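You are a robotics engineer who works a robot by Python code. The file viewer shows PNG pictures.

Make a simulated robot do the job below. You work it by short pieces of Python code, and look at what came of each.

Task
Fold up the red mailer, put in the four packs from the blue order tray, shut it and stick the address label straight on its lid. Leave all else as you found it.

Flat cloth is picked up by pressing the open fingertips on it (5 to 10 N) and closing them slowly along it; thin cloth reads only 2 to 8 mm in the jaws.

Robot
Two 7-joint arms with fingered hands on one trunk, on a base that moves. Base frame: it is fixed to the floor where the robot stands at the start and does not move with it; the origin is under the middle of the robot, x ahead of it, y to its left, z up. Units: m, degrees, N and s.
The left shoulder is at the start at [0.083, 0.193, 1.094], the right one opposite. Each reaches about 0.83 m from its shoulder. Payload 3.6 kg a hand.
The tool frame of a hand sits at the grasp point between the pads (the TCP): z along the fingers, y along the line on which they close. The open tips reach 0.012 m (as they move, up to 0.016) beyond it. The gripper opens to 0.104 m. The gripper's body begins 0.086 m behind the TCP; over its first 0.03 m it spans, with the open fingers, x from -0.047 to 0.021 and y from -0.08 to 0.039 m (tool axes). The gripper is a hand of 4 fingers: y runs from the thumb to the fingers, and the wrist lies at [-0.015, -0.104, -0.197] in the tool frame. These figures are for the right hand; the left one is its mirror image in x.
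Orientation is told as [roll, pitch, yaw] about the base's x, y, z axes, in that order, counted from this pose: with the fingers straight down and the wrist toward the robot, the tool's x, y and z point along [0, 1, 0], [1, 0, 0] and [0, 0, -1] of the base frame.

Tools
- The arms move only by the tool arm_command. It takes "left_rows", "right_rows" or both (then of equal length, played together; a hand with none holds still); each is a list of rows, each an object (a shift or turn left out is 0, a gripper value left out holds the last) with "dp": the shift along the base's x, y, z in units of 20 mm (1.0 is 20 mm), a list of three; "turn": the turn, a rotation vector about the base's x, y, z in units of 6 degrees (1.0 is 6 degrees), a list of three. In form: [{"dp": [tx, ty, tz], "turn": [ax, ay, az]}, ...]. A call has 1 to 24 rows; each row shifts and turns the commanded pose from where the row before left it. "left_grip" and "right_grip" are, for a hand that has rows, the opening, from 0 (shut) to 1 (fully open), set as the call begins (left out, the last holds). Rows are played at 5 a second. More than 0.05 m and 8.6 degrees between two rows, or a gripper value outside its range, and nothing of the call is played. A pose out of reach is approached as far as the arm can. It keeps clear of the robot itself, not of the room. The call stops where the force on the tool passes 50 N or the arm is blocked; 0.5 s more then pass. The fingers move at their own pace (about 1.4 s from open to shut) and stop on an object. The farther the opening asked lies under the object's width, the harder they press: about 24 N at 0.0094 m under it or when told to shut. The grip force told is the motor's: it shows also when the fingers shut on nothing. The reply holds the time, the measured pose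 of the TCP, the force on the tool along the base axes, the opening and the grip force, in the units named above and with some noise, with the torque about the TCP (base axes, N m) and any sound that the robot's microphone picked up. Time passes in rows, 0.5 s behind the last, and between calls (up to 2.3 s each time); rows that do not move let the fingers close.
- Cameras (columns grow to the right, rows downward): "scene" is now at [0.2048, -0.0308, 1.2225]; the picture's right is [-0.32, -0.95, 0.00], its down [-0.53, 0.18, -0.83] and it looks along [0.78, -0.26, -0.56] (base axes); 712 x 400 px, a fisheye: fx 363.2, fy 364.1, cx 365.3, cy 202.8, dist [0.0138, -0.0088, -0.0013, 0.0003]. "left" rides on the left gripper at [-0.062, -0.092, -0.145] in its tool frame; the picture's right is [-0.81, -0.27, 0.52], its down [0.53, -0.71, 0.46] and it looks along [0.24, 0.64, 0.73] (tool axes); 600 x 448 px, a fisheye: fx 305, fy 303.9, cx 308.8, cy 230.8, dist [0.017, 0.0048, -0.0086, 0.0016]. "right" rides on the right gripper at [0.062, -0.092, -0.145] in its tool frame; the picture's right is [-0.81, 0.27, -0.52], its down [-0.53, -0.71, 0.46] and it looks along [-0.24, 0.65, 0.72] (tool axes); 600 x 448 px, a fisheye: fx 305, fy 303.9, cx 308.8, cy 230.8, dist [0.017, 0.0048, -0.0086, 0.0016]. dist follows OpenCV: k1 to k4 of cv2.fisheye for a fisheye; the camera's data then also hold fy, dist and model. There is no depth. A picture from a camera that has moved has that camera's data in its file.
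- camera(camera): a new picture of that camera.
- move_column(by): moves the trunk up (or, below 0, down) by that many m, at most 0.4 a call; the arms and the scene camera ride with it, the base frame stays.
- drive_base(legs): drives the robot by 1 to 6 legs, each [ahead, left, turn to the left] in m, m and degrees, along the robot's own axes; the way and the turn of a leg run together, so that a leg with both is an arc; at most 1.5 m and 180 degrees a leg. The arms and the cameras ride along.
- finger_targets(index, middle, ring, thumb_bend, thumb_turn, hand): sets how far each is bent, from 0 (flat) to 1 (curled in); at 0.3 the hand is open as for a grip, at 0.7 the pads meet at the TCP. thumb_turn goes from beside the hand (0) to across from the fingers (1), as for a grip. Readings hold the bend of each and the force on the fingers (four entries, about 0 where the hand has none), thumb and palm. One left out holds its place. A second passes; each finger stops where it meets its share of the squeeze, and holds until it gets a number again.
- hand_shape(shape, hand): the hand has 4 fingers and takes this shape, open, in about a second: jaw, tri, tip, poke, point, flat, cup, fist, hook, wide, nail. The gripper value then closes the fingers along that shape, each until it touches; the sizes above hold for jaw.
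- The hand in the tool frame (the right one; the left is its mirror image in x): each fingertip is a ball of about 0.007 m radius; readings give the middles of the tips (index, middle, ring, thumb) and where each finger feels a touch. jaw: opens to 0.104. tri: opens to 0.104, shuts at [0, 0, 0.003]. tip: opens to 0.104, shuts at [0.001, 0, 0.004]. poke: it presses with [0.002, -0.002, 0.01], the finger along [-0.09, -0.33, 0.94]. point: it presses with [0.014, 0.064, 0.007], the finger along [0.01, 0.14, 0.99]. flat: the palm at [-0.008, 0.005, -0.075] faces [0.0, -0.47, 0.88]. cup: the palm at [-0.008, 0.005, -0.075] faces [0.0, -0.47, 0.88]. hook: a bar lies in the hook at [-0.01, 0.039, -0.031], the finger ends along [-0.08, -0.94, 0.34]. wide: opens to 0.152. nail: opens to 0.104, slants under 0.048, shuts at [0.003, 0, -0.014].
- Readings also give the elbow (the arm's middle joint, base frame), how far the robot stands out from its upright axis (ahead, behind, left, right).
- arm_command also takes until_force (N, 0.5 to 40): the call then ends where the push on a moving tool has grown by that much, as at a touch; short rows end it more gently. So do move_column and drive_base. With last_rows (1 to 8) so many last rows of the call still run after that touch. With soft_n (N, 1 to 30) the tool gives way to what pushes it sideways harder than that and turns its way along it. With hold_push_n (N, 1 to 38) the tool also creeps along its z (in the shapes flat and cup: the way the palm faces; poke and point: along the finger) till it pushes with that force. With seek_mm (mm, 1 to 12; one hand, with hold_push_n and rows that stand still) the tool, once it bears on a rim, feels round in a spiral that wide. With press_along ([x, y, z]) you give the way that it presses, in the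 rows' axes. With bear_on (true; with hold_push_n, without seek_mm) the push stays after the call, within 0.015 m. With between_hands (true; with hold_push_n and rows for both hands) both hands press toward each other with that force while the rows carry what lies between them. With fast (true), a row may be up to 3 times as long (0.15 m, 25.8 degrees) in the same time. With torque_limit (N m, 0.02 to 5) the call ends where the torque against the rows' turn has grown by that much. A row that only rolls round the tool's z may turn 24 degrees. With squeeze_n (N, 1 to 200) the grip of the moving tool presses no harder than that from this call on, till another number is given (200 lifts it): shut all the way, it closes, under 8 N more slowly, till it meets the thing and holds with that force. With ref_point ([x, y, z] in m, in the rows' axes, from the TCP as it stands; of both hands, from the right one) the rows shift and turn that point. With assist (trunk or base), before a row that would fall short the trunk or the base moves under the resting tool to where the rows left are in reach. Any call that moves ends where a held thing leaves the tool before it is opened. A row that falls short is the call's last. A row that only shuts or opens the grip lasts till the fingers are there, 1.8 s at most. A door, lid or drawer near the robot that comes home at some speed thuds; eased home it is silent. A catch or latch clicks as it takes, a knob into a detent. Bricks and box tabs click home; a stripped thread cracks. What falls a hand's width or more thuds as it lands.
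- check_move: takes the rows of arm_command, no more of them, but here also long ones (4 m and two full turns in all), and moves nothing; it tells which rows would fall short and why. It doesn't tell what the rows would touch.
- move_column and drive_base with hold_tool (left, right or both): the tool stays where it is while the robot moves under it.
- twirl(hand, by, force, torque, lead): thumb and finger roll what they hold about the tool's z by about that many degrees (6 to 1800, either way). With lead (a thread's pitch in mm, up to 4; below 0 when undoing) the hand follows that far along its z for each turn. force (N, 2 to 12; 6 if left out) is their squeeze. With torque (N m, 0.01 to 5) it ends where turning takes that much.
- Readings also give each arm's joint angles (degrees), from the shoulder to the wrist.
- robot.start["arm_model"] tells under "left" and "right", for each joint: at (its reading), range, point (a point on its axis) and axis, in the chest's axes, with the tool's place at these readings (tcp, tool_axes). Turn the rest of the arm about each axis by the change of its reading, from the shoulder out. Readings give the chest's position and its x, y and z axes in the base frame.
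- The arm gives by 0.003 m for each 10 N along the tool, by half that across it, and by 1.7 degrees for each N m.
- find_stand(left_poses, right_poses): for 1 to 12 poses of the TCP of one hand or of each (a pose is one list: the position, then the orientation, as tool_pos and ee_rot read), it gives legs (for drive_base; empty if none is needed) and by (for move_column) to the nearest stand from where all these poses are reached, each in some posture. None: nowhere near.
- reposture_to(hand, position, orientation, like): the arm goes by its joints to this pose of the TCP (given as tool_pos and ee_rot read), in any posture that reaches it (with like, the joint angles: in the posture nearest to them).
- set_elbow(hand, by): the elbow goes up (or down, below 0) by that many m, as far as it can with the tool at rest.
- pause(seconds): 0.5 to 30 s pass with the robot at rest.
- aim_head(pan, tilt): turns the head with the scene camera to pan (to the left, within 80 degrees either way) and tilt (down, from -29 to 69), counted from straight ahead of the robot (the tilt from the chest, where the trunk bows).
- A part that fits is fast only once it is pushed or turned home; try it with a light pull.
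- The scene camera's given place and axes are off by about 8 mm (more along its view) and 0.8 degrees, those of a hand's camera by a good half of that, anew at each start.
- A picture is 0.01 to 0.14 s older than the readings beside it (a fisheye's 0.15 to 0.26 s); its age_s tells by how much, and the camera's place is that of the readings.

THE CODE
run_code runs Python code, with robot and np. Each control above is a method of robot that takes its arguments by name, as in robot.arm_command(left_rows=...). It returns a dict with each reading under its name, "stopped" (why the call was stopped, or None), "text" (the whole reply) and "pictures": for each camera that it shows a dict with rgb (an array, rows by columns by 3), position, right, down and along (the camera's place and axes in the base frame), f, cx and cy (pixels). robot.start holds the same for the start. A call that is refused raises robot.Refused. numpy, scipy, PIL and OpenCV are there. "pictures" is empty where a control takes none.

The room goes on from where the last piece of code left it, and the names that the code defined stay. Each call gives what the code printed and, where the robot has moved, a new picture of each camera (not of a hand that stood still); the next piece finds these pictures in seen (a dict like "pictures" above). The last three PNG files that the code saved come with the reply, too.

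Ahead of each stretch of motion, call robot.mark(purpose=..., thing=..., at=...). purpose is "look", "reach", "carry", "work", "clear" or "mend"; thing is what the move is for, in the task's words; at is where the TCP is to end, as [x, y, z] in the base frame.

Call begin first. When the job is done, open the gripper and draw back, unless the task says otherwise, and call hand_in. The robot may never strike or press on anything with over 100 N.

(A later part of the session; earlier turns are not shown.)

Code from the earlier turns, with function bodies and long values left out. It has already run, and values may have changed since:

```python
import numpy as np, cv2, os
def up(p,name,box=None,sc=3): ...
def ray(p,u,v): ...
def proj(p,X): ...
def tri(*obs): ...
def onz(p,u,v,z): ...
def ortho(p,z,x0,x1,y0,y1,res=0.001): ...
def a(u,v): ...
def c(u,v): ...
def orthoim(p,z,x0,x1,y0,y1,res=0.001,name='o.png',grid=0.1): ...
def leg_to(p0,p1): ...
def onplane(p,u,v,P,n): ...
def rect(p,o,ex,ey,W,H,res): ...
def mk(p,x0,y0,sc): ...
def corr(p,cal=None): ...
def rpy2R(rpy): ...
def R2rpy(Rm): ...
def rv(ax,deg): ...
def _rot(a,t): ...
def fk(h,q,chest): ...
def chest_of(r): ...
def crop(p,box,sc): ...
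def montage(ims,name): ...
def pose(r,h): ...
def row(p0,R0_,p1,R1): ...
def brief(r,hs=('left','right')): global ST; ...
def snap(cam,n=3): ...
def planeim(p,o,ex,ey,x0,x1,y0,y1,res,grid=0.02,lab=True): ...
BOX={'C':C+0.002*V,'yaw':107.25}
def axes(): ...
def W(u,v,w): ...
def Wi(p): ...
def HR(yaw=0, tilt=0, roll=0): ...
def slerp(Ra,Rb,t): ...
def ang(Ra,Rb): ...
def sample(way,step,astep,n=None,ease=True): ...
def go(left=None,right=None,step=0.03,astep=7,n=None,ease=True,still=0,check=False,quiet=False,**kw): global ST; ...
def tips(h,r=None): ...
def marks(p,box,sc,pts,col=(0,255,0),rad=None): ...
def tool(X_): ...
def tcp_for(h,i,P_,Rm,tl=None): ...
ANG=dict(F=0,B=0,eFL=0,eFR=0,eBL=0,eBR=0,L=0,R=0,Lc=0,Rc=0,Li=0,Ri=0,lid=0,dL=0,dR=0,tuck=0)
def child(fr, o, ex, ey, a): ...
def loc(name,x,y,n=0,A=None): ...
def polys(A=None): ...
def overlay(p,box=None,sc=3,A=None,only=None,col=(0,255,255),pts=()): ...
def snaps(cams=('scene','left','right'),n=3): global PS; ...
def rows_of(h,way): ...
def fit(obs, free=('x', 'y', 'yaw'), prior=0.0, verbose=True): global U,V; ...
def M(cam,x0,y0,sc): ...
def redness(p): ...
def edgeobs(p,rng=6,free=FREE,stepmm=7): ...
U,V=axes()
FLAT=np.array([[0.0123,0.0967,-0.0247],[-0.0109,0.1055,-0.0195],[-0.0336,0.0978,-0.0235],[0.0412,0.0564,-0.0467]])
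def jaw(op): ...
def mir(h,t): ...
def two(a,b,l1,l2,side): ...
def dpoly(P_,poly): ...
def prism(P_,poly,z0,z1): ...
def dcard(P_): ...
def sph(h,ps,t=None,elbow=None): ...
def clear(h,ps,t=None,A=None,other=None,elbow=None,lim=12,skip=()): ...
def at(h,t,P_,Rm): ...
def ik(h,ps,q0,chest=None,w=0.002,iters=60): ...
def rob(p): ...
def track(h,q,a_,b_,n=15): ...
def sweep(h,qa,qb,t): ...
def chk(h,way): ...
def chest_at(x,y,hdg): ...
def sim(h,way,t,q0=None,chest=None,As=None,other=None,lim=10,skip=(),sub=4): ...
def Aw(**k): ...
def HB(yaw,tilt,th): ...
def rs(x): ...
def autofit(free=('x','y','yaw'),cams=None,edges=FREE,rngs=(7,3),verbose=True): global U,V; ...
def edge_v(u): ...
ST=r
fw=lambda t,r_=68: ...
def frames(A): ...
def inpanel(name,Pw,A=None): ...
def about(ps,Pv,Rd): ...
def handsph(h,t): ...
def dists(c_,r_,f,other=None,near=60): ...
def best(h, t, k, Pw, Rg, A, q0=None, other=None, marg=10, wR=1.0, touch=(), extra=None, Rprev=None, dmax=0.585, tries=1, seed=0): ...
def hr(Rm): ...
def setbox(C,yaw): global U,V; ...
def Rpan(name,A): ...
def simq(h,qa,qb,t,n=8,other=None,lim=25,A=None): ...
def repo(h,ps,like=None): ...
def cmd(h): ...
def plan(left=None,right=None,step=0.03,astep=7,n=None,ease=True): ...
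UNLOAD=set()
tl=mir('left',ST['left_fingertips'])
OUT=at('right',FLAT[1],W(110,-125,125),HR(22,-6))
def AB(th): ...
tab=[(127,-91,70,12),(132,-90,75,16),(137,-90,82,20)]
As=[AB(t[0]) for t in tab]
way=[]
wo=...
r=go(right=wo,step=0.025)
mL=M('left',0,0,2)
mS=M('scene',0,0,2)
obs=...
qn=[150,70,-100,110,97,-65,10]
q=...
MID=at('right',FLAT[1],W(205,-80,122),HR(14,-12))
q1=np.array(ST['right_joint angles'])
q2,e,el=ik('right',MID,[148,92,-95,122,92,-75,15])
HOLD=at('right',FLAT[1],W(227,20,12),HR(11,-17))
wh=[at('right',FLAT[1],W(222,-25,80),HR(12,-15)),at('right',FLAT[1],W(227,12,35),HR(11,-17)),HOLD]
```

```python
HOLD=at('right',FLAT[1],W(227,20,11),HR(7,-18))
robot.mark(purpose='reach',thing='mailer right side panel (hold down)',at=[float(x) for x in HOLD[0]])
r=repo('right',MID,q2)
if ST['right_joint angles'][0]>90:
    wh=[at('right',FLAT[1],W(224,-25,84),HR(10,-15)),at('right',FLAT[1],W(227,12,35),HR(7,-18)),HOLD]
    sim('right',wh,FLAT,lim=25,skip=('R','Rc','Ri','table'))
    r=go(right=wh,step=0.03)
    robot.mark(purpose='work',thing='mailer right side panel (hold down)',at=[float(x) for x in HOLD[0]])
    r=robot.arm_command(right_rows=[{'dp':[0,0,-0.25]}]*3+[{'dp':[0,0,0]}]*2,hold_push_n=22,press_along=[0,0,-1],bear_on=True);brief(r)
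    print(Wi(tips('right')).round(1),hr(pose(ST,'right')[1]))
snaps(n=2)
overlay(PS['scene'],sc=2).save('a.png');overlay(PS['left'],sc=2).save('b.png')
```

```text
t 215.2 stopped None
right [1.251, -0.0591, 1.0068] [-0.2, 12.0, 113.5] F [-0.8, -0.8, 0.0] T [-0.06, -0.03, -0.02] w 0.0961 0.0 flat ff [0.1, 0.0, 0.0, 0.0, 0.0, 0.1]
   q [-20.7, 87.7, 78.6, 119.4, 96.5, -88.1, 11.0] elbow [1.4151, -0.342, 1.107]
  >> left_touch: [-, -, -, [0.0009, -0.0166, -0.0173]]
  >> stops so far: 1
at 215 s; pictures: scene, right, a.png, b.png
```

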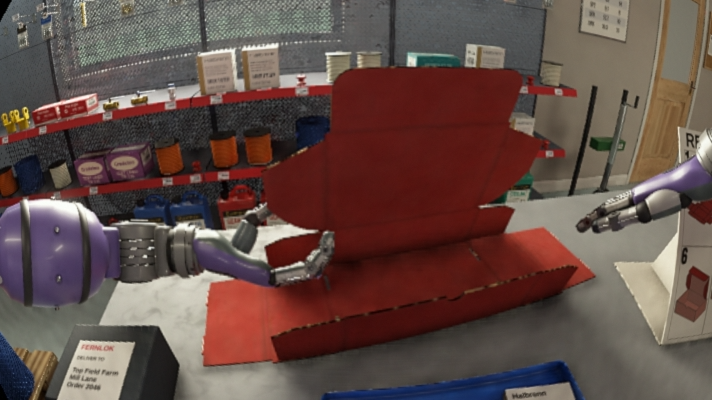

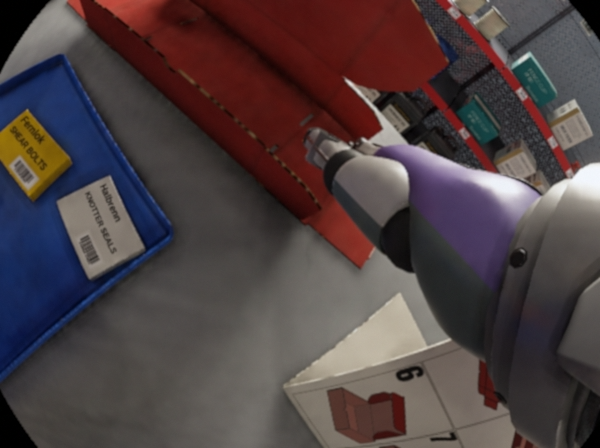

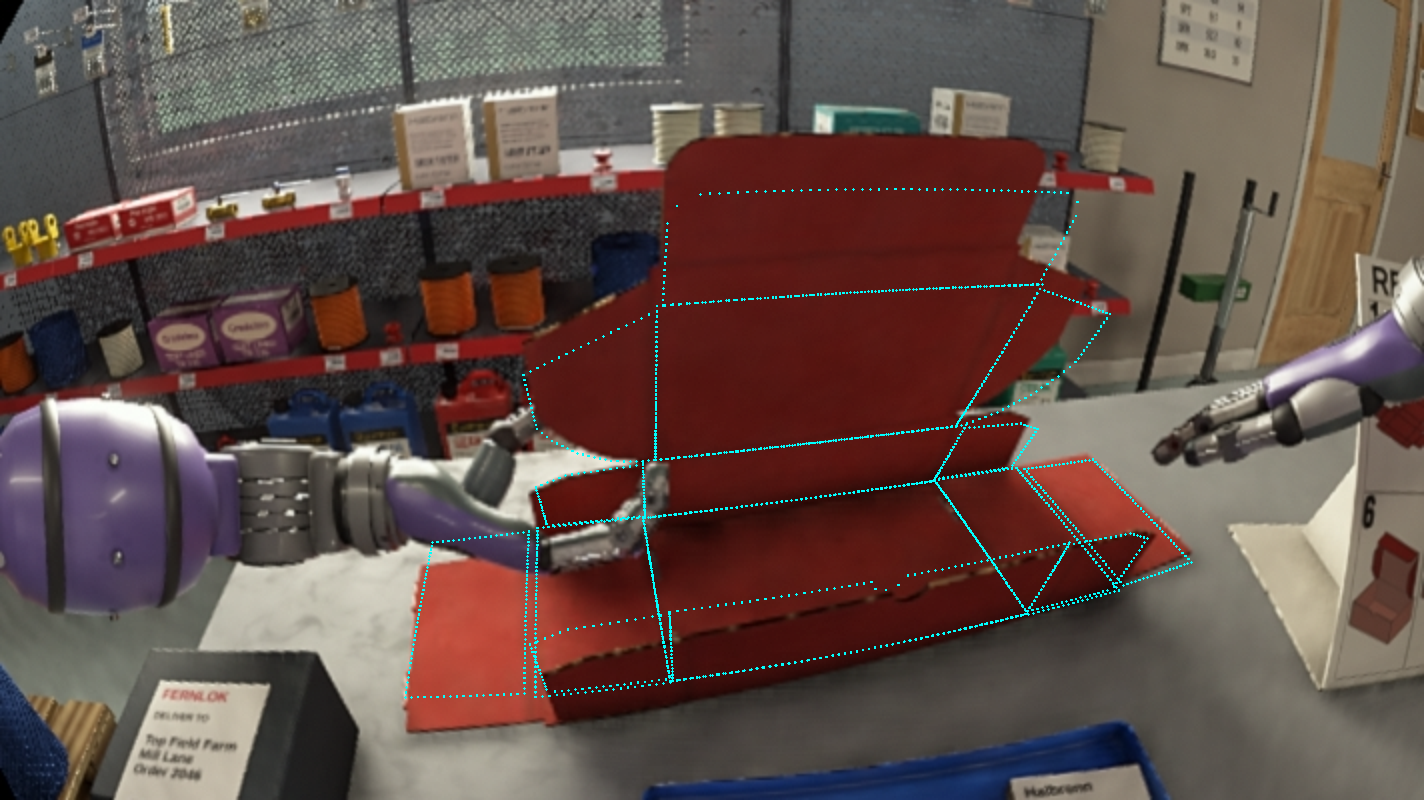

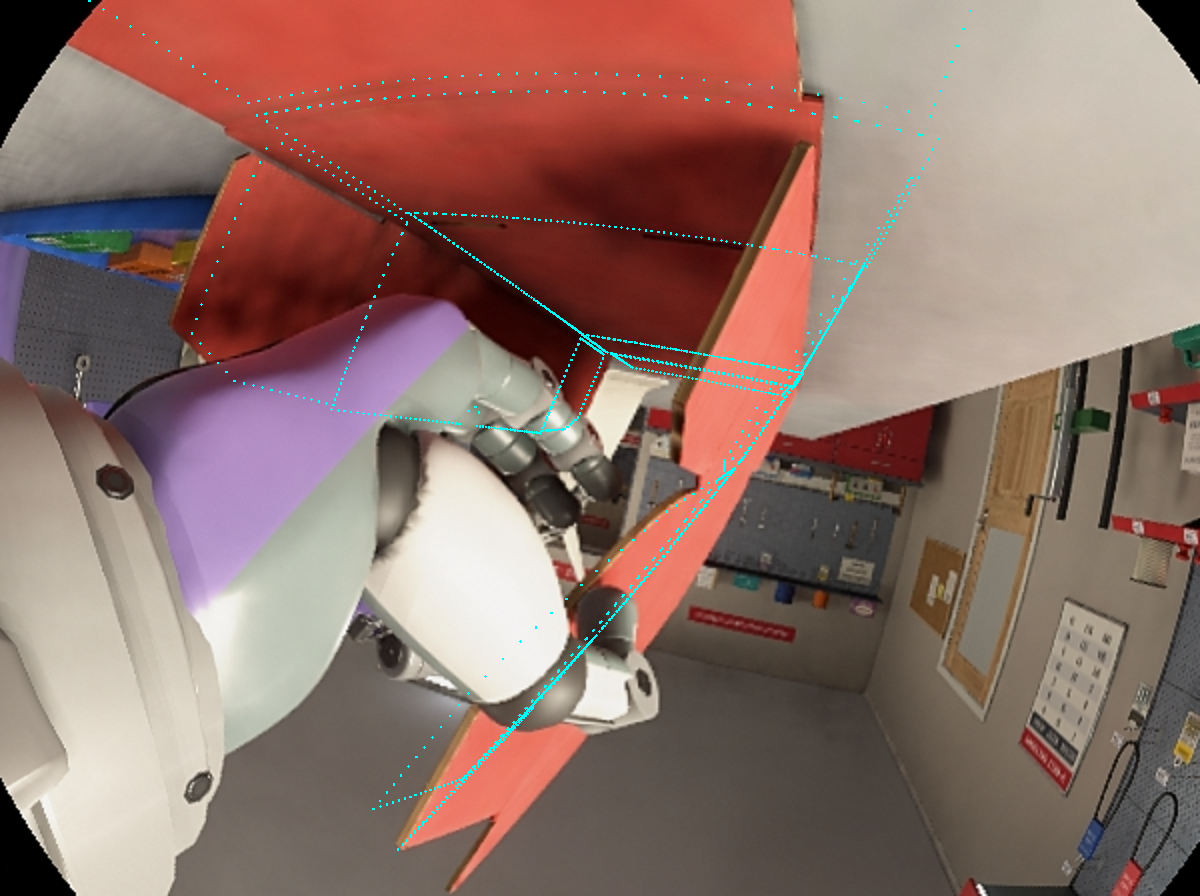

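```python
mL=M('left',0,0,2);mS=M('scene',0,0,2)
setbox(BOX['C']-V*.008,BOX['yaw']+3);ANG.update(B=105)
obs=[(mL(696,487),'lid',-113,1),(mL(678,402),'eBL',63,76.5),(mL(803,143),'eBL',3.5,74),(mL(645,235),'base',-119,26),(mL(448,221),'base',-119,-60),(mL(506,226),'base',-119,-26),(mL(823,98),'L',82.5,83),(mL(223,133),'L',-82.5,83),(mL(610,553),'dL',(34,52),(56,66)),(mL(397,845),'dL',127,73),(mL(449,889),'tuck',-101,69),(mL(172,322),'eFL',63,76.5),
(mS(405,732),'Li',-76,77.5),(mS(1190,555),'Ri',-76,77.5),(mS(1086,455),'Ri',76,77.5),(mS(541,674),'eFL',63,76.5),(mS(850,133),'tuck',(-95,72),(95,72)),(mS(1018,250),'lid',113,157),(mS(658,266),'lid',-113,157),(mS(1080,281),'dR',127,73),(mS(522,338),'dL',127,73),(mS(1031,418),'eBR',63,76.5)]
fit(obs,('x','y','yaw','F','B','lid','dL'))
print(inpanel('dL',tips('left')[3]).round(1),hr(Rpan('dL',ANG).T@pose(ST,'left')[1]))
HOLD=at('right',FLAT[1],W(227,20,11),HR(7,-18))
wh=[at('right',FLAT[1],W(224,-25,84),HR(9,-15)),at('right',FLAT[1],W(227,12,35),HR(7,-18)),HOLD]
sim('right',wh,FLAT,lim=30,skip=('R','Rc','Ri','table'));print(chk('right',wh),Wi(tips('right')).round())
```

```text
{'C': array([1.0068, 0.0799, 0.8822]), 'yaw': np.float64(103.12276313091073)} {'F': np.float64(77.6), 'B': np.float64(105.9), 'lid': np.float64(2.3), 'dL': np.float64(8.4)} res [-0.5  1.7 -0.6  3.   3.4  1.2 -1.1 -0.5 -8.7  0.3  0.  -1.  -0.3  3.5  0.4  0.1 -0.5 -0.3  3.2  0.5  1.5 -0.7  4.6  2.7  0.3 -0.6 -1.  -1.1 -0.2  1.7  0.2
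 -2.8 -0.1 -0.9 -2.   3.2  2.9 -0.3  0.2  3.4 -1.6  0.5]
[35.3 48.7 -8.8] [-87  67  28]
0 [-27  97  73 106  95 -80   8] err 0 d 0.408 [ 1.41 -0.3   1.13] {}
1 [-33 105  69  99  94 -73   9] err 0 d 0.436 [ 1.39 -0.26  1.14] {'wrist-card': 27}
2 [-35 106  68  97  93 -69   9] err 0 d 0.441 [ 1.39 -0.25  1.13] {'arm-card': 24, 'wrist-card': 20}
every row is in reach [[ 176.  -96.  130.]
 [ 196.  -83.  121.]
 [ 221.  -87.  128.]
 [ 155. -134.  158.]]
at 215 s; pictures: scene
```

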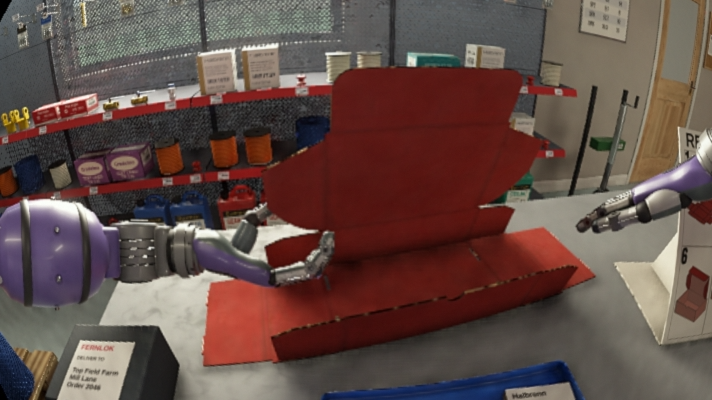

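```python
def AB(th):
    d=np.clip((th-80)/35,0,1);return Aw(B=th,lid=2+2.5*d,dL=5+7*d)
wl=[at('left',tl[3],W(*loc('dL',x_,y_,-10,AB(th))),Rpan('dL',AB(th))@HR(-88,66,ro)) for th,x_,y_,ro in((100,43,43,22),(94,55,38,14))]
sim('left',wl,tl,As=[AB(100),AB(94)],lim=14)
robot.mark(purpose='mend',thing='mailer right side panel (hold down)',at=[float(x) for x in HOLD[0]])
r=go(left=wl,right=wh,step=0.03)
robot.mark(purpose='work',thing='mailer right side panel (hold down)',at=[float(x) for x in HOLD[0]])
r=robot.arm_command(right_rows=[{'dp':[0,0,-0.25]}]*3+[{'dp':[0,0,0]}]*2,hold_push_n=22,press_along=[0,0,-1],bear_on=True);brief(r)
print(Wi(tips('right')).round(1),hr(pose(ST,'right')[1]))
snaps(n=2);ANG.update(AB(94))
overlay(PS['scene'],sc=2).save('a.png');overlay(PS['left'],sc=2).save('b.png')
```

```text
0 [ 133   40 -124   90   33   45  -70] err 0 d 0.467 [ 0.52 -0.2   1.13] {'th-dL': 8, 't3-dL': 0}
1 [ 137   37 -127   85   36   52  -54] err 0 d 0.483 [ 0.53 -0.19  1.15] {'th-dL': 9, 't3-dL': 0}
t 217.1 stopped None
left [0.8677, 0.1116, 1.0175] [101.4, 17.8, -43.3] F [-0.1, 0.3, -0.4] T [0.01, 0.0, 0.01] w 0.0426 0.1 fingers ff [0.0, 0.0, 0.0, 0.0, 0.1, 0.1]
   q [136.6, 38.1, -124.2, 85.2, 32.8, 50.4, -51.2] elbow [0.5269, -0.1929, 1.1385]
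right [1.2506, 0.0468, 0.9056] [0.2, 18.2, 110.0] F [0.3, 0.3, -1.0] T [0.0, -0.01, -0.02] w 0.0961 0.0 flat ff [0.0, 0.0, 0.1, 0.1, 0.0, 0.0]
   q [-32.5, 106.1, 66.0, 97.5, 94.0, -70.1, 8.7] elbow [1.3901, -0.2529, 1.1294]
  >> left joints allow a turn about the tool's z of: [230.0, -210.0]
  >> right joints allow a turn about the tool's z of: [140.0, -90.0]
  >> stops so far: 1
t 218.6 stopped None
left [0.8673, 0.1105, 1.0191] [101.5, 17.9, -43.2] F [-0.6, 1.4, -0.4] T [0.02, -0.01, -0.03] w 0.0426 0.7 fingers ff [0.0, 0.0, 0.1, 0.0, 0.3, 0.0]
   q [136.6, 38.0, -124.2, 85.0, 32.8, 50.5, -51.1] elbow [0.5269, -0.1929, 1.1385]
right [1.2496, 0.0483, 0.8886] [0.0, 14.0, 109.8] F [0.6, -4.7, 17.1] T [1.83, 0.42, -0.08] w 0.0961 0.0 flat ff [0.4, 14.1, 2.3, 0.0, 0.1, 0.0]
   q [-34.0, 103.9, 64.7, 100.2, 90.9, -63.8, 9.9] elbow [1.3954, -0.2626, 1.1229]
  >> right_touch: [[0.0122, 0.0977, -0.019], [-0.0107, 0.1116, -0.0221], [-0.0333, 0.0988, -0.0187], -]
  >> right joints allow a turn about the tool's z of: [140.0, -100.0]
  >> stops so far: 1
[[205.4  10.7   8.3]
 [226.9  28.3   4.6]
 [249.8  18.4   6.4]
 [181.7 -24.8  37.7]] [  7 -14   0]
at 219 s; pictures: scene, right, left, a.png, b.png
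```

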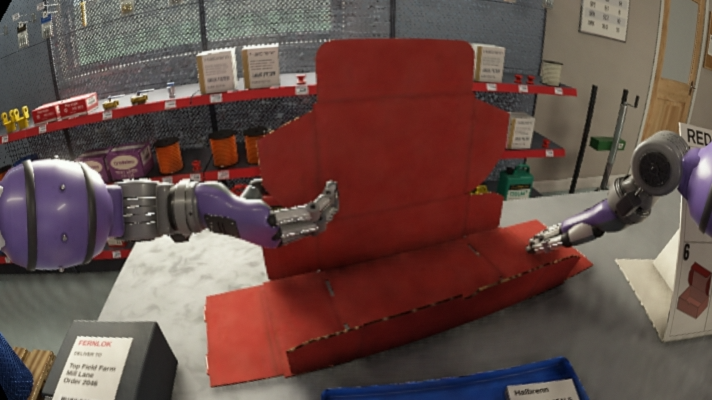

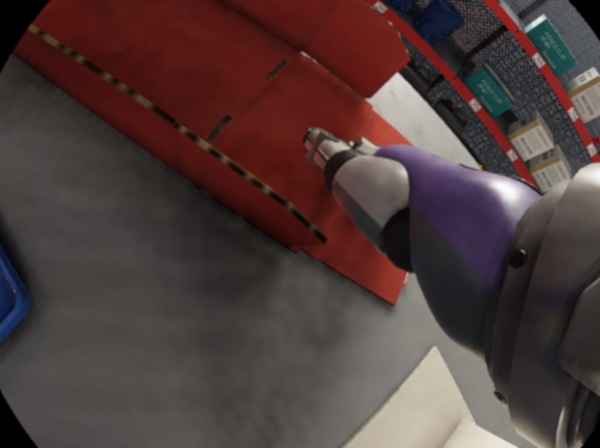

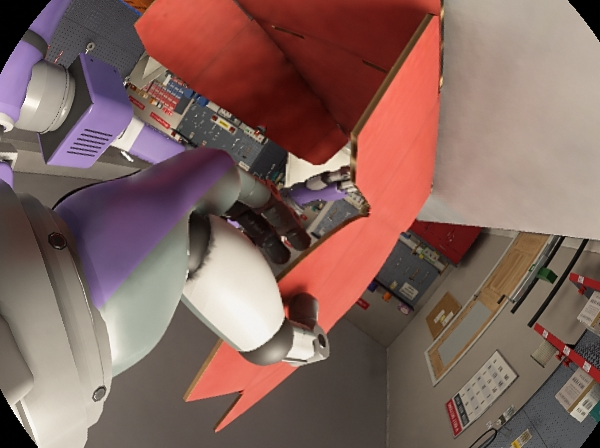

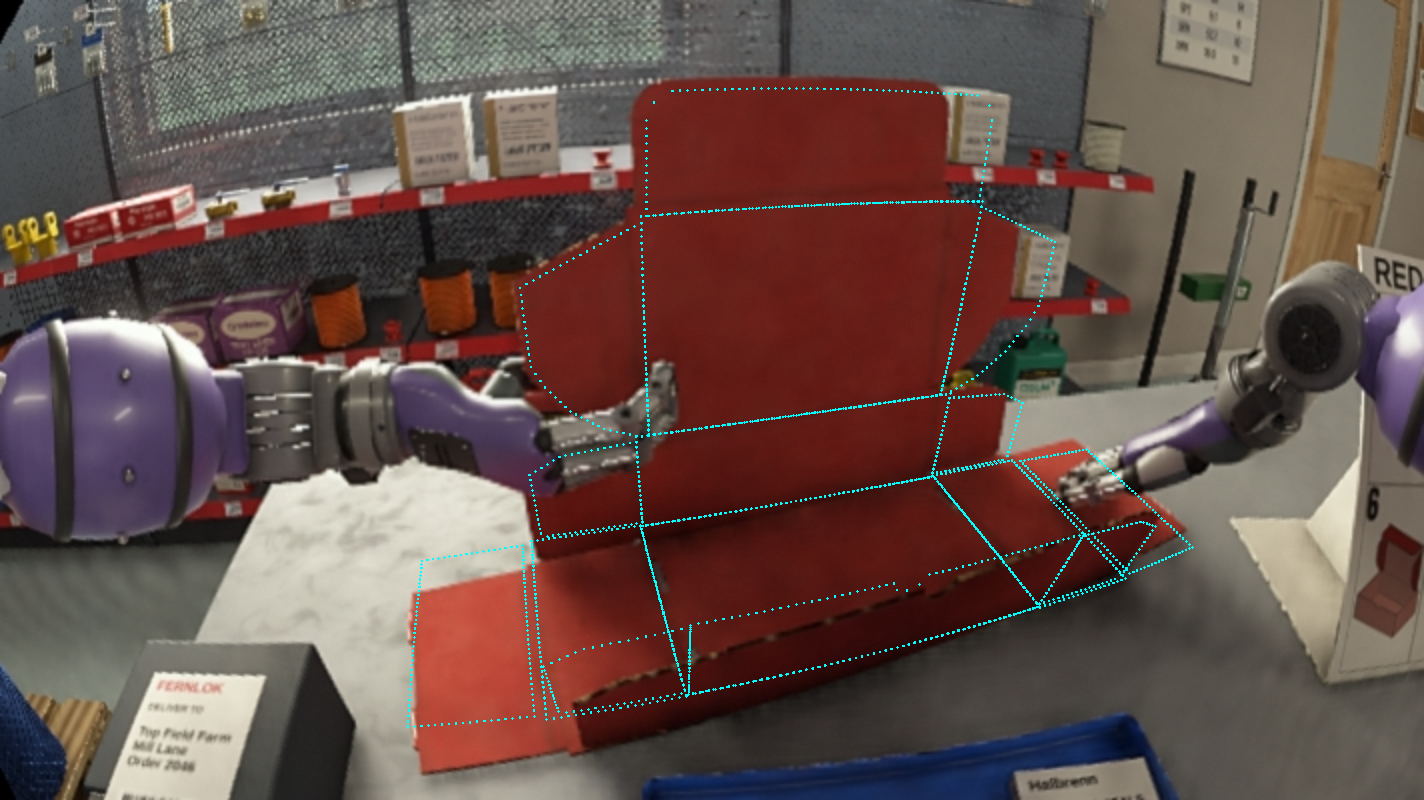

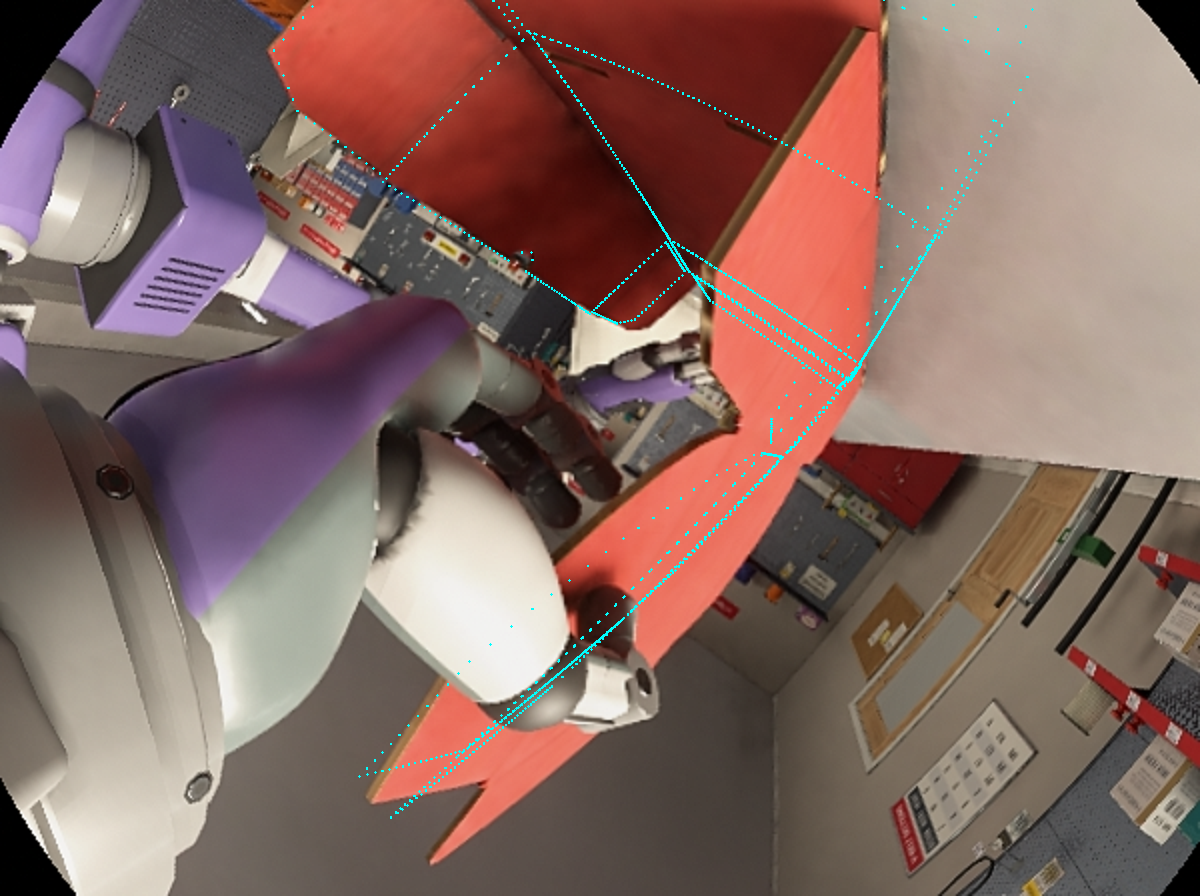

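```python
mL=M('left',0,0,2);mS=M('scene',0,0,2);mR=M('right',0,0,1)
setbox(BOX['C']-V*.008,BOX['yaw']+4);ANG.update(B=88)
obs=[(mL(735,420),'lid',-113,1),(mL(703,262),'eBL',63,76.5),(mL(856,28),'eBL',3.5,74),(mL(726,122),'base',-119,26),(mL(550,53),'base',-119,-60),(mL(607,74),'base',-119,-26),(mL(620,495),'dL',(34,52),(56,66)),(mL(367,797),'dL',127,73),(mL(430,860),'tuck',-101,69),(mL(267,52),'eFL',63,76.5),
(mS(421,773),'Li',-76,77.5),(mS(413,593),'Li',76,77.5),(mS(1187,530),'Ri',-76,77.5),(mS(1075,439),'Ri',76,77.5),(mS(572,703),'eFL',63,76.5),(mS(800,77),'tuck',(-95,72),(95,72)),(mS(948,197),'lid',113,157),(mS(633,211),'lid',-113,157),(mS(1018,226),'dR',127,73),(mS(516,278),'dL',127,73),(mS(1005,393),'eBR',63,76.5),
(mR(394,305),'Ri',-76,77.5),(mR(207,139),'base',119,-60),(mR(230,117),'base',119,-26),(mR(267,78),'base',119,26),(mR(286,61),'base',119,60),(mR(326,241),'eFR',63,76.5)]
fit(obs,('x','y','yaw','F','B','lid','dL'))
print(inpanel('dL',tips('left')[3]).round(1),hr(Rpan('dL',ANG).T@pose(ST,'left')[1]),Wi(tips('right')).round())
print([W(*p).round(3) for p in((-291,-76,0),(-198,-84,0),(-122,-84,0),(291,-76,0))])
def AB(th):
    d=np.clip((th-85)/35,0,1);return Aw(B=th,lid=2+2.5*d,dL=6+6.5*d)
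print([clear('right',pose(ST,'right'),A=AB(th),lim=25,skip=('R','Rc','Ri','table')) for th in(120,130,138)])
tab=[(98,-90,62,8),(110,-91,64,6),(120,-92,67,8),(129,-90,73,14),(138,-86,84,24)]
As=[AB(t[0]) for t in tab];way=[];q=ST['left_joint angles']
for t,A in zip(tab,As):
    ps,q,J=best('left',tl,3,W(*loc('dL',56,36,-10.3,A)),Rpan('dL',A)@HR(*t[1:4]),A,q,touch=('t3',),marg=7,wR=1)
    way.append(ps);print(t[0],hr(Rpan('dL',A).T@ps[1]),round(J))
sim('left',way,tl,As=As,lim=14);
```

```text
{'C': array([1.0152, 0.0725, 0.8822]), 'yaw': np.float64(109.1544395690114)} {'F': np.float64(76.0), 'B': np.float64(86.3), 'lid': np.float64(1.7), 'dL': np.float64(4.8)} res [-1.2  7.5 -1.3  7.1  2.   3.3 -1.2  1.  -1.6  1.6  0.9  1.8 -0.2 -0.3  0.6 -0.  -0.1  1.9  2.4  5.4  3.   2.4  2.3 -0.9 -1.1 -2.2 -0.5  6.   3.2 -1.6  0.1
 -4.3 -0.1  0.4  0.4 -0.8 -0.   1.3  0.5 -0.6  0.6 -1.3 -8.4  9.9 -2.7 -0.6 -3.1  0.4 -2.6 -1.4 -1.9 -1.6]
[ 56.5  36.3 -10.9] [-86  70  23] [[200.  -1.   8.]
 [223.  14.   5.]
 [245.   2.   6.]
 [173. -34.  38.]]
[array([ 0.765, -0.095,  0.882]), array([ 0.856, -0.072,  0.882]), array([ 0.927, -0.047,  0.882]), array([1.315, 0.096, 0.882])]
[{'palm-eFR': 22, 'th-eFR': 12, 'neck-card': 24, 'wrist-card': 14}, {'palm-eFR': 22, 'th-eFR': 12, 'neck-card': 24, 'wrist-card': 14}, {'cam-tuck': 17, 'palm-eFR': 22, 'th-eFR': 12, 'palm-dR': 13, 'neck-dR': 24, 'neck-card': 24, 'wrist-card': 14}]
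98 [-90  62   8] 0
110 [-92  65   6] 0
120 [-97  70   8] 0
129 [-95  79  14] 1
138 [-86  91  27] 1
0 [ 134   46 -117  104   42   28  -62] err 0 d 0.414 [ 0.5  -0.22  1.12] {'th-dL': 7, 't3-dL': 0}
1 [ 130   50 -113  112   41   20  -75] err 0 d 0.385 [ 0.48 -0.23  1.11] {'th-dL': 8, 't3-dL': 1}
2 [ 131   51 -114  117   36   13  -82] err 0 d 0.363 [ 0.48 -0.24  1.11] {'th-dL': 9, 't3-dL': 0}
3 [ 138   49 -123  118   26   14  -86] err 0 d 0.361 [ 0.49 -0.23  1.13] {'f2-F': 14, 'f2-eFL': 9, 'palm-eFL': 9, 'th-dL': 10, 't3-dL': 0}
4 [ 143   46 -129  118   13   12  -96] err 0 d 0.360 [ 0.49 -0.23  1.15] {'f2-eFL': 8, 'palm-eFL': 9, 'f1-L': 9, 'f2-L': 8, 'f0-L': 7, 'th-dL': 10, 't3-dL': 0, 'f1-table': 11, 'f2-table': 10, 'f0-table': 9}
at 219 s; pictures: none, as the robot has not moved
```

```python
r=robot.arm_command(right_rows=[{'dp':[0,0,0]}]*2,hold_push_n=30,press_along=[0,0,-1],bear_on=True);ST=r
robot.mark(purpose='work',thing='mailer back wall',at=[float(x) for x in way[-1][0]])
r=go(left=way,step=0.02,astep=7);brief(r,['right'])
snaps(n=1);ANG.update(As[-1])
overlay(PS['scene'],sc=2).save('a.png');overlay(PS['left'],sc=2).save('b.png');overlay(PS['right'],sc=2).save('c.png')
```

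```text
t 222.4 stopped None
left [0.9001, 0.0043, 0.9547] [138.1, 74.5, -19.3] F [-1.4, 0.9, 2.6] T [0.01, 0.02, -0.05] w 0.0434 1.7 fingers ff [0.0, 0.1, 0.0, 0.1, 2.9, 0.1]
   q [141.4, 46.5, -127.7, 117.4, 8.6, 11.7, -92.1] elbow [0.4954, -0.2252, 1.1509]
  >> left_touch: [-, -, -, [0.0005, -0.0155, -0.0089]]
  >> right_touch: [-, [-0.0107, 0.1082, -0.0166], -, -]
  >> left joints allow a turn about the tool's z of: [180.0, -360.0]
  >> stops so far: 1
t 222.4 stopped None
right [1.2476, 0.0536, 0.8858] [-0.4, 10.9, 109.7] F [1.9, -1.7, 28.8] T [3.07, 0.77, -0.13] w 0.0961 0.1 flat ff [0.1, 29.0, 0.0, 0.0, 0.0, 0.1]
   q [-34.3, 102.6, 64.5, 101.6, 89.1, -60.2, 10.7] elbow [1.3988, -0.2657, 1.1173]
  >> left_touch: [-, -, -, [0.0005, -0.0155, -0.0089]]
  >> right_touch: [-, [-0.0107, 0.1082, -0.0166], -, -]
  >> left joints allow a turn about the tool's z of: [180.0, -360.0]
  >> stops so far: 1
at 222 s; pictures: scene, right, left, a.png, b.png, c.png
```

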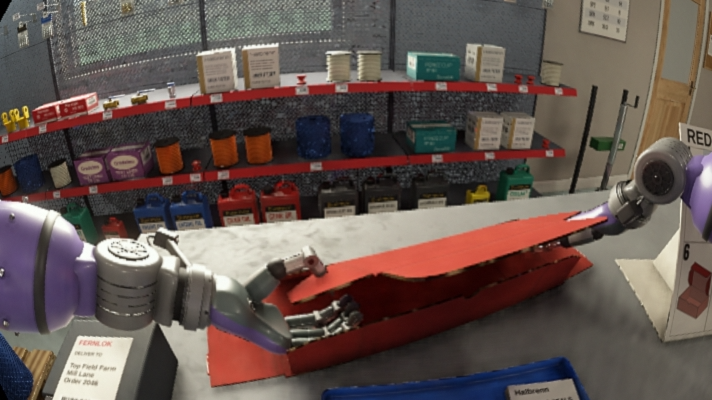

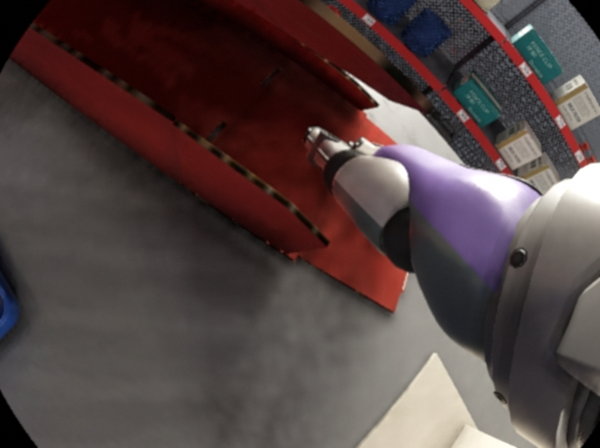

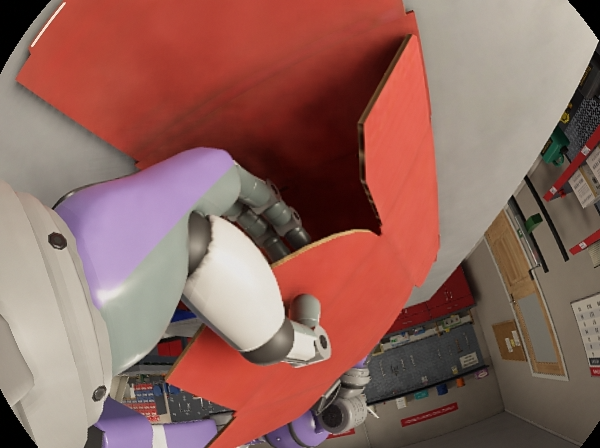

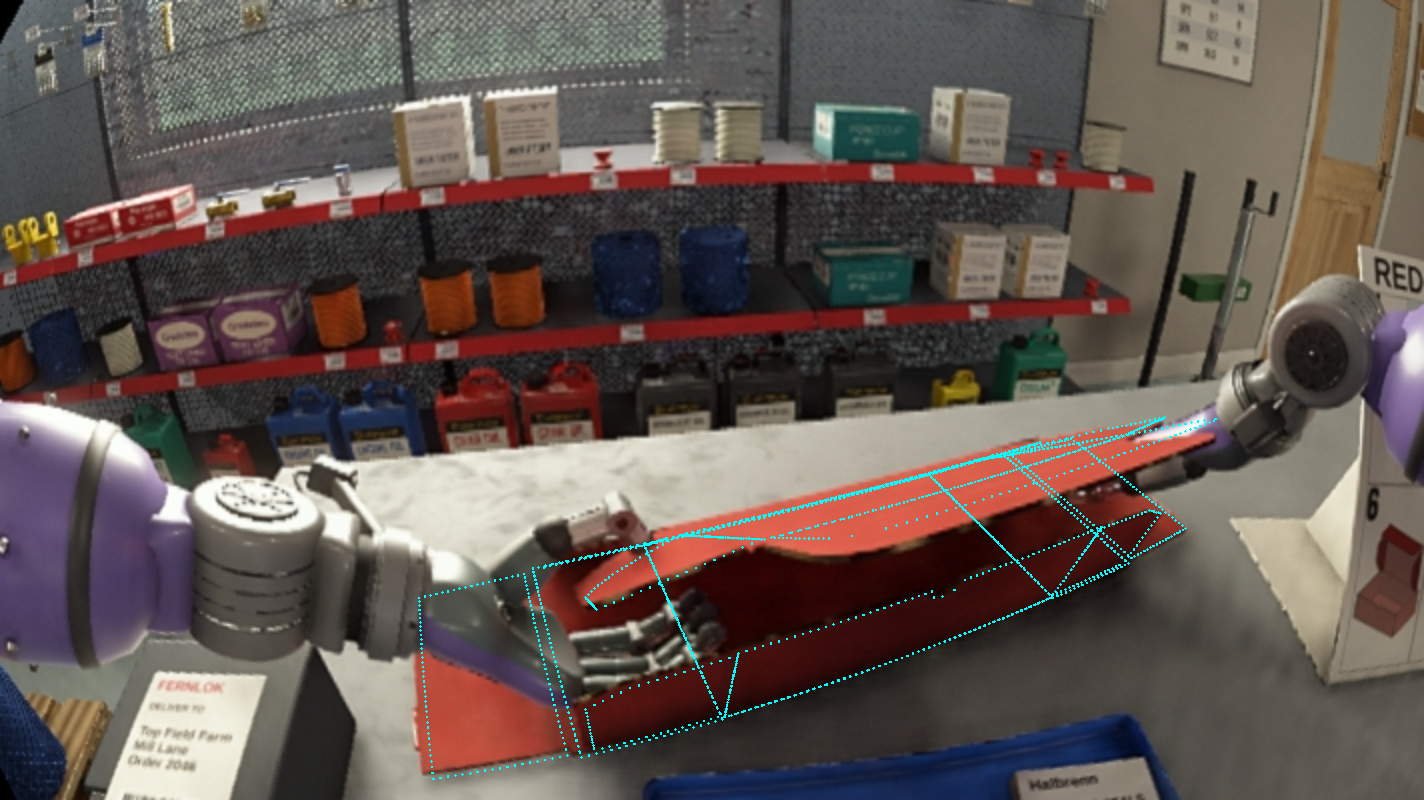

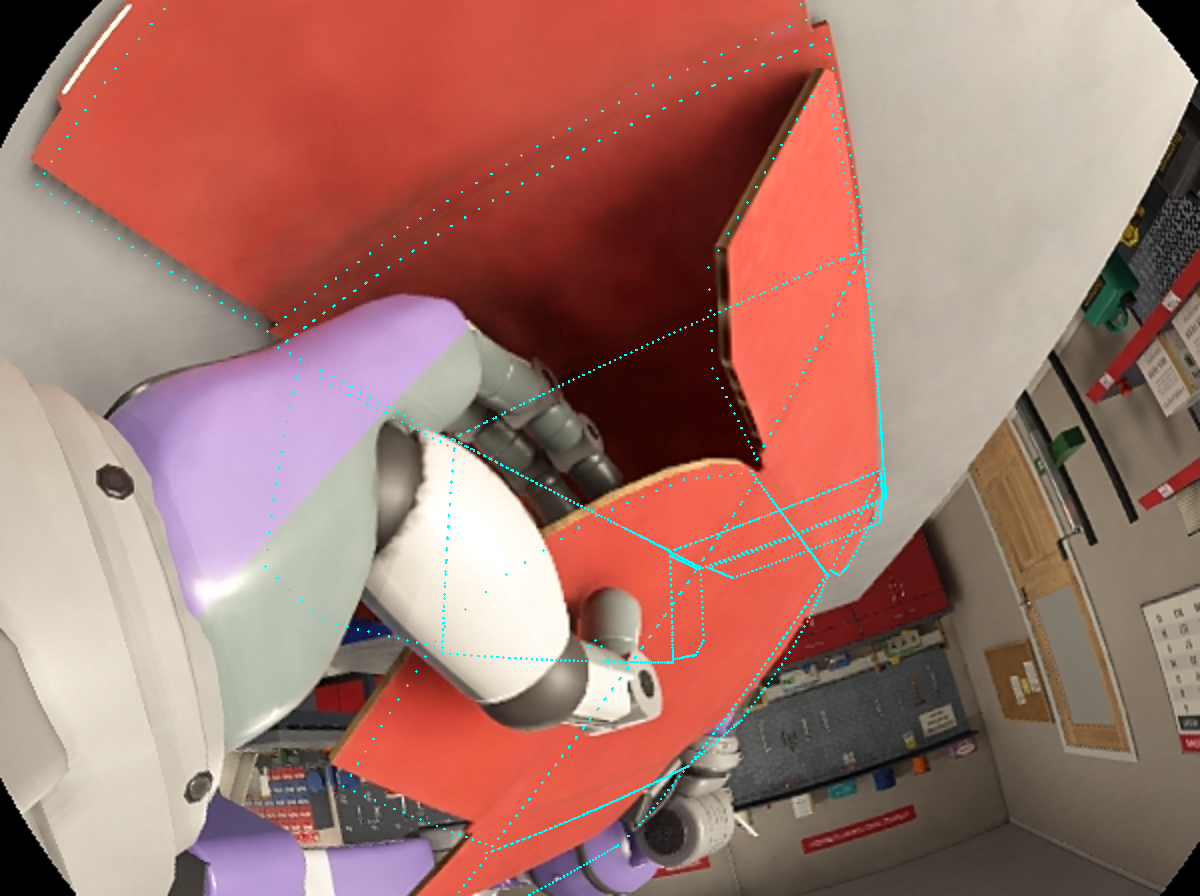

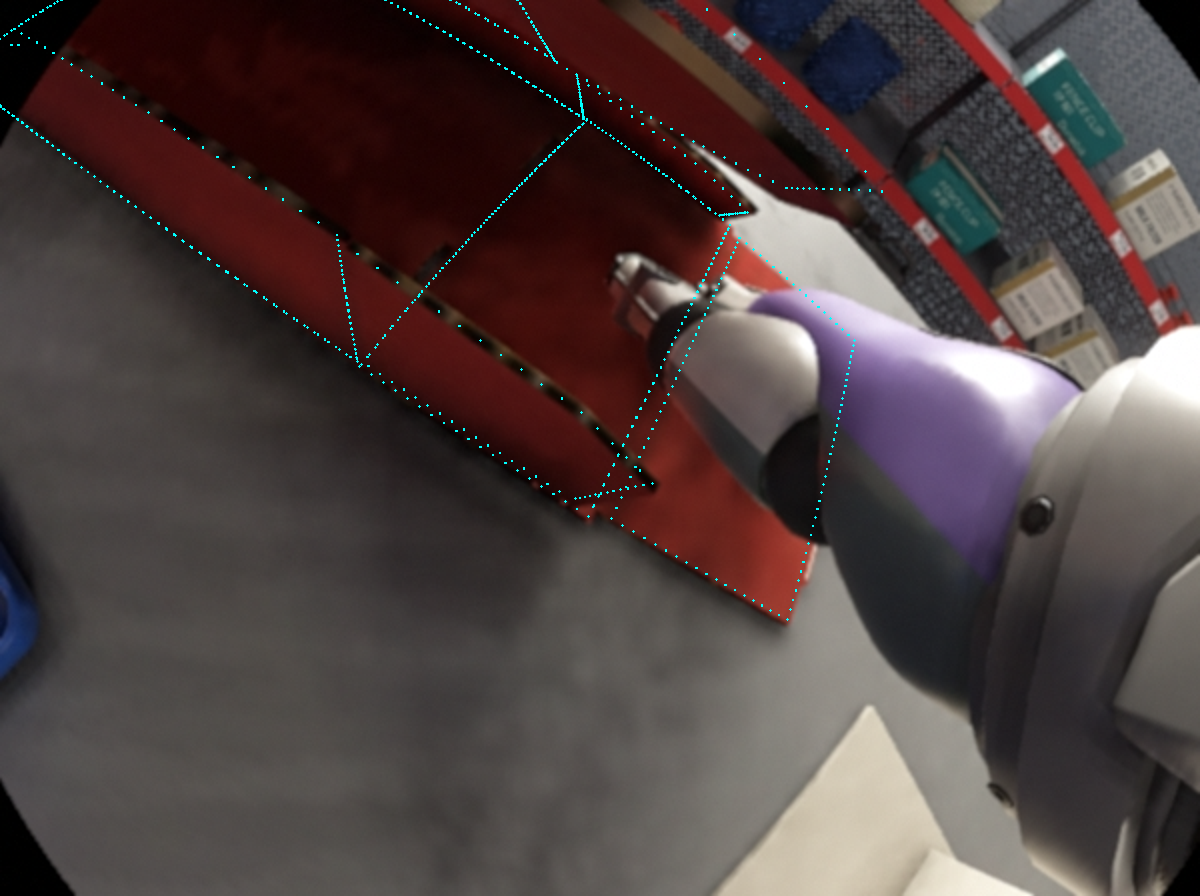

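```python
A80=Aw(B=80,lid=0,dL=0)
wb=way[-2::-1]+[at('left',tl[3],W(*loc('dL',56,40,-11,A80)),Rpan('dL',A80)@HR(-90,58,8))]
sim('left',wb[-1:],tl,As=[Aw(B=90,lid=2,dL=2)],lim=14)
robot.mark(purpose='clear',thing='mailer back wall',at=[float(x) for x in wb[-1][0]])
r=go(left=wb,step=0.03,astep=8)
snaps(n=2);ANG.update(B=90,lid=2,dL=3)
overlay(PS['scene'],sc=2).save('a.png');overlay(PS['left'],sc=2).save('b.png');overlay(PS['right'],sc=2).save('c.png')
```

```text
0 [ 141   36 -130   85   45   49  -34] err 0 d 0.483 [ 0.53 -0.19  1.15] {'t2-lid': -6, 'f1-lid': 0, 'f2-lid': 3, 'f0-lid': 1, 't1-lid': -7, 't0-lid': -7, 't2-dL': -5, 'f1-dL': 0, 'f2-dL': 3, 'palm-dL': 7, 'f0-dL': 1, 't1-dL': -2, 't0-dL': 0}
t 225.8 stopped None
left [0.8615, 0.1301, 1.0203] [88.7, -1.8, -38.8] F [-0.2, -0.1, 0.2] T [0.01, 0.01, -0.03] w 0.0427 0.3 fingers ff [0.0, 0.2, 0.0, 0.0, 0.0, 0.0]
   q [138.3, 37.4, -125.7, 84.8, 40.5, 47.1, -31.8] elbow [0.5298, -0.1906, 1.1481]
  >> right_touch: [-, [-0.0103, 0.1082, -0.0169], -, -]
  >> left joints allow a turn about the tool's z of: [80.0, -180.0]
  >> stops so far: 1
at 226 s; pictures: scene, left, a.png, b.png, c.png
```

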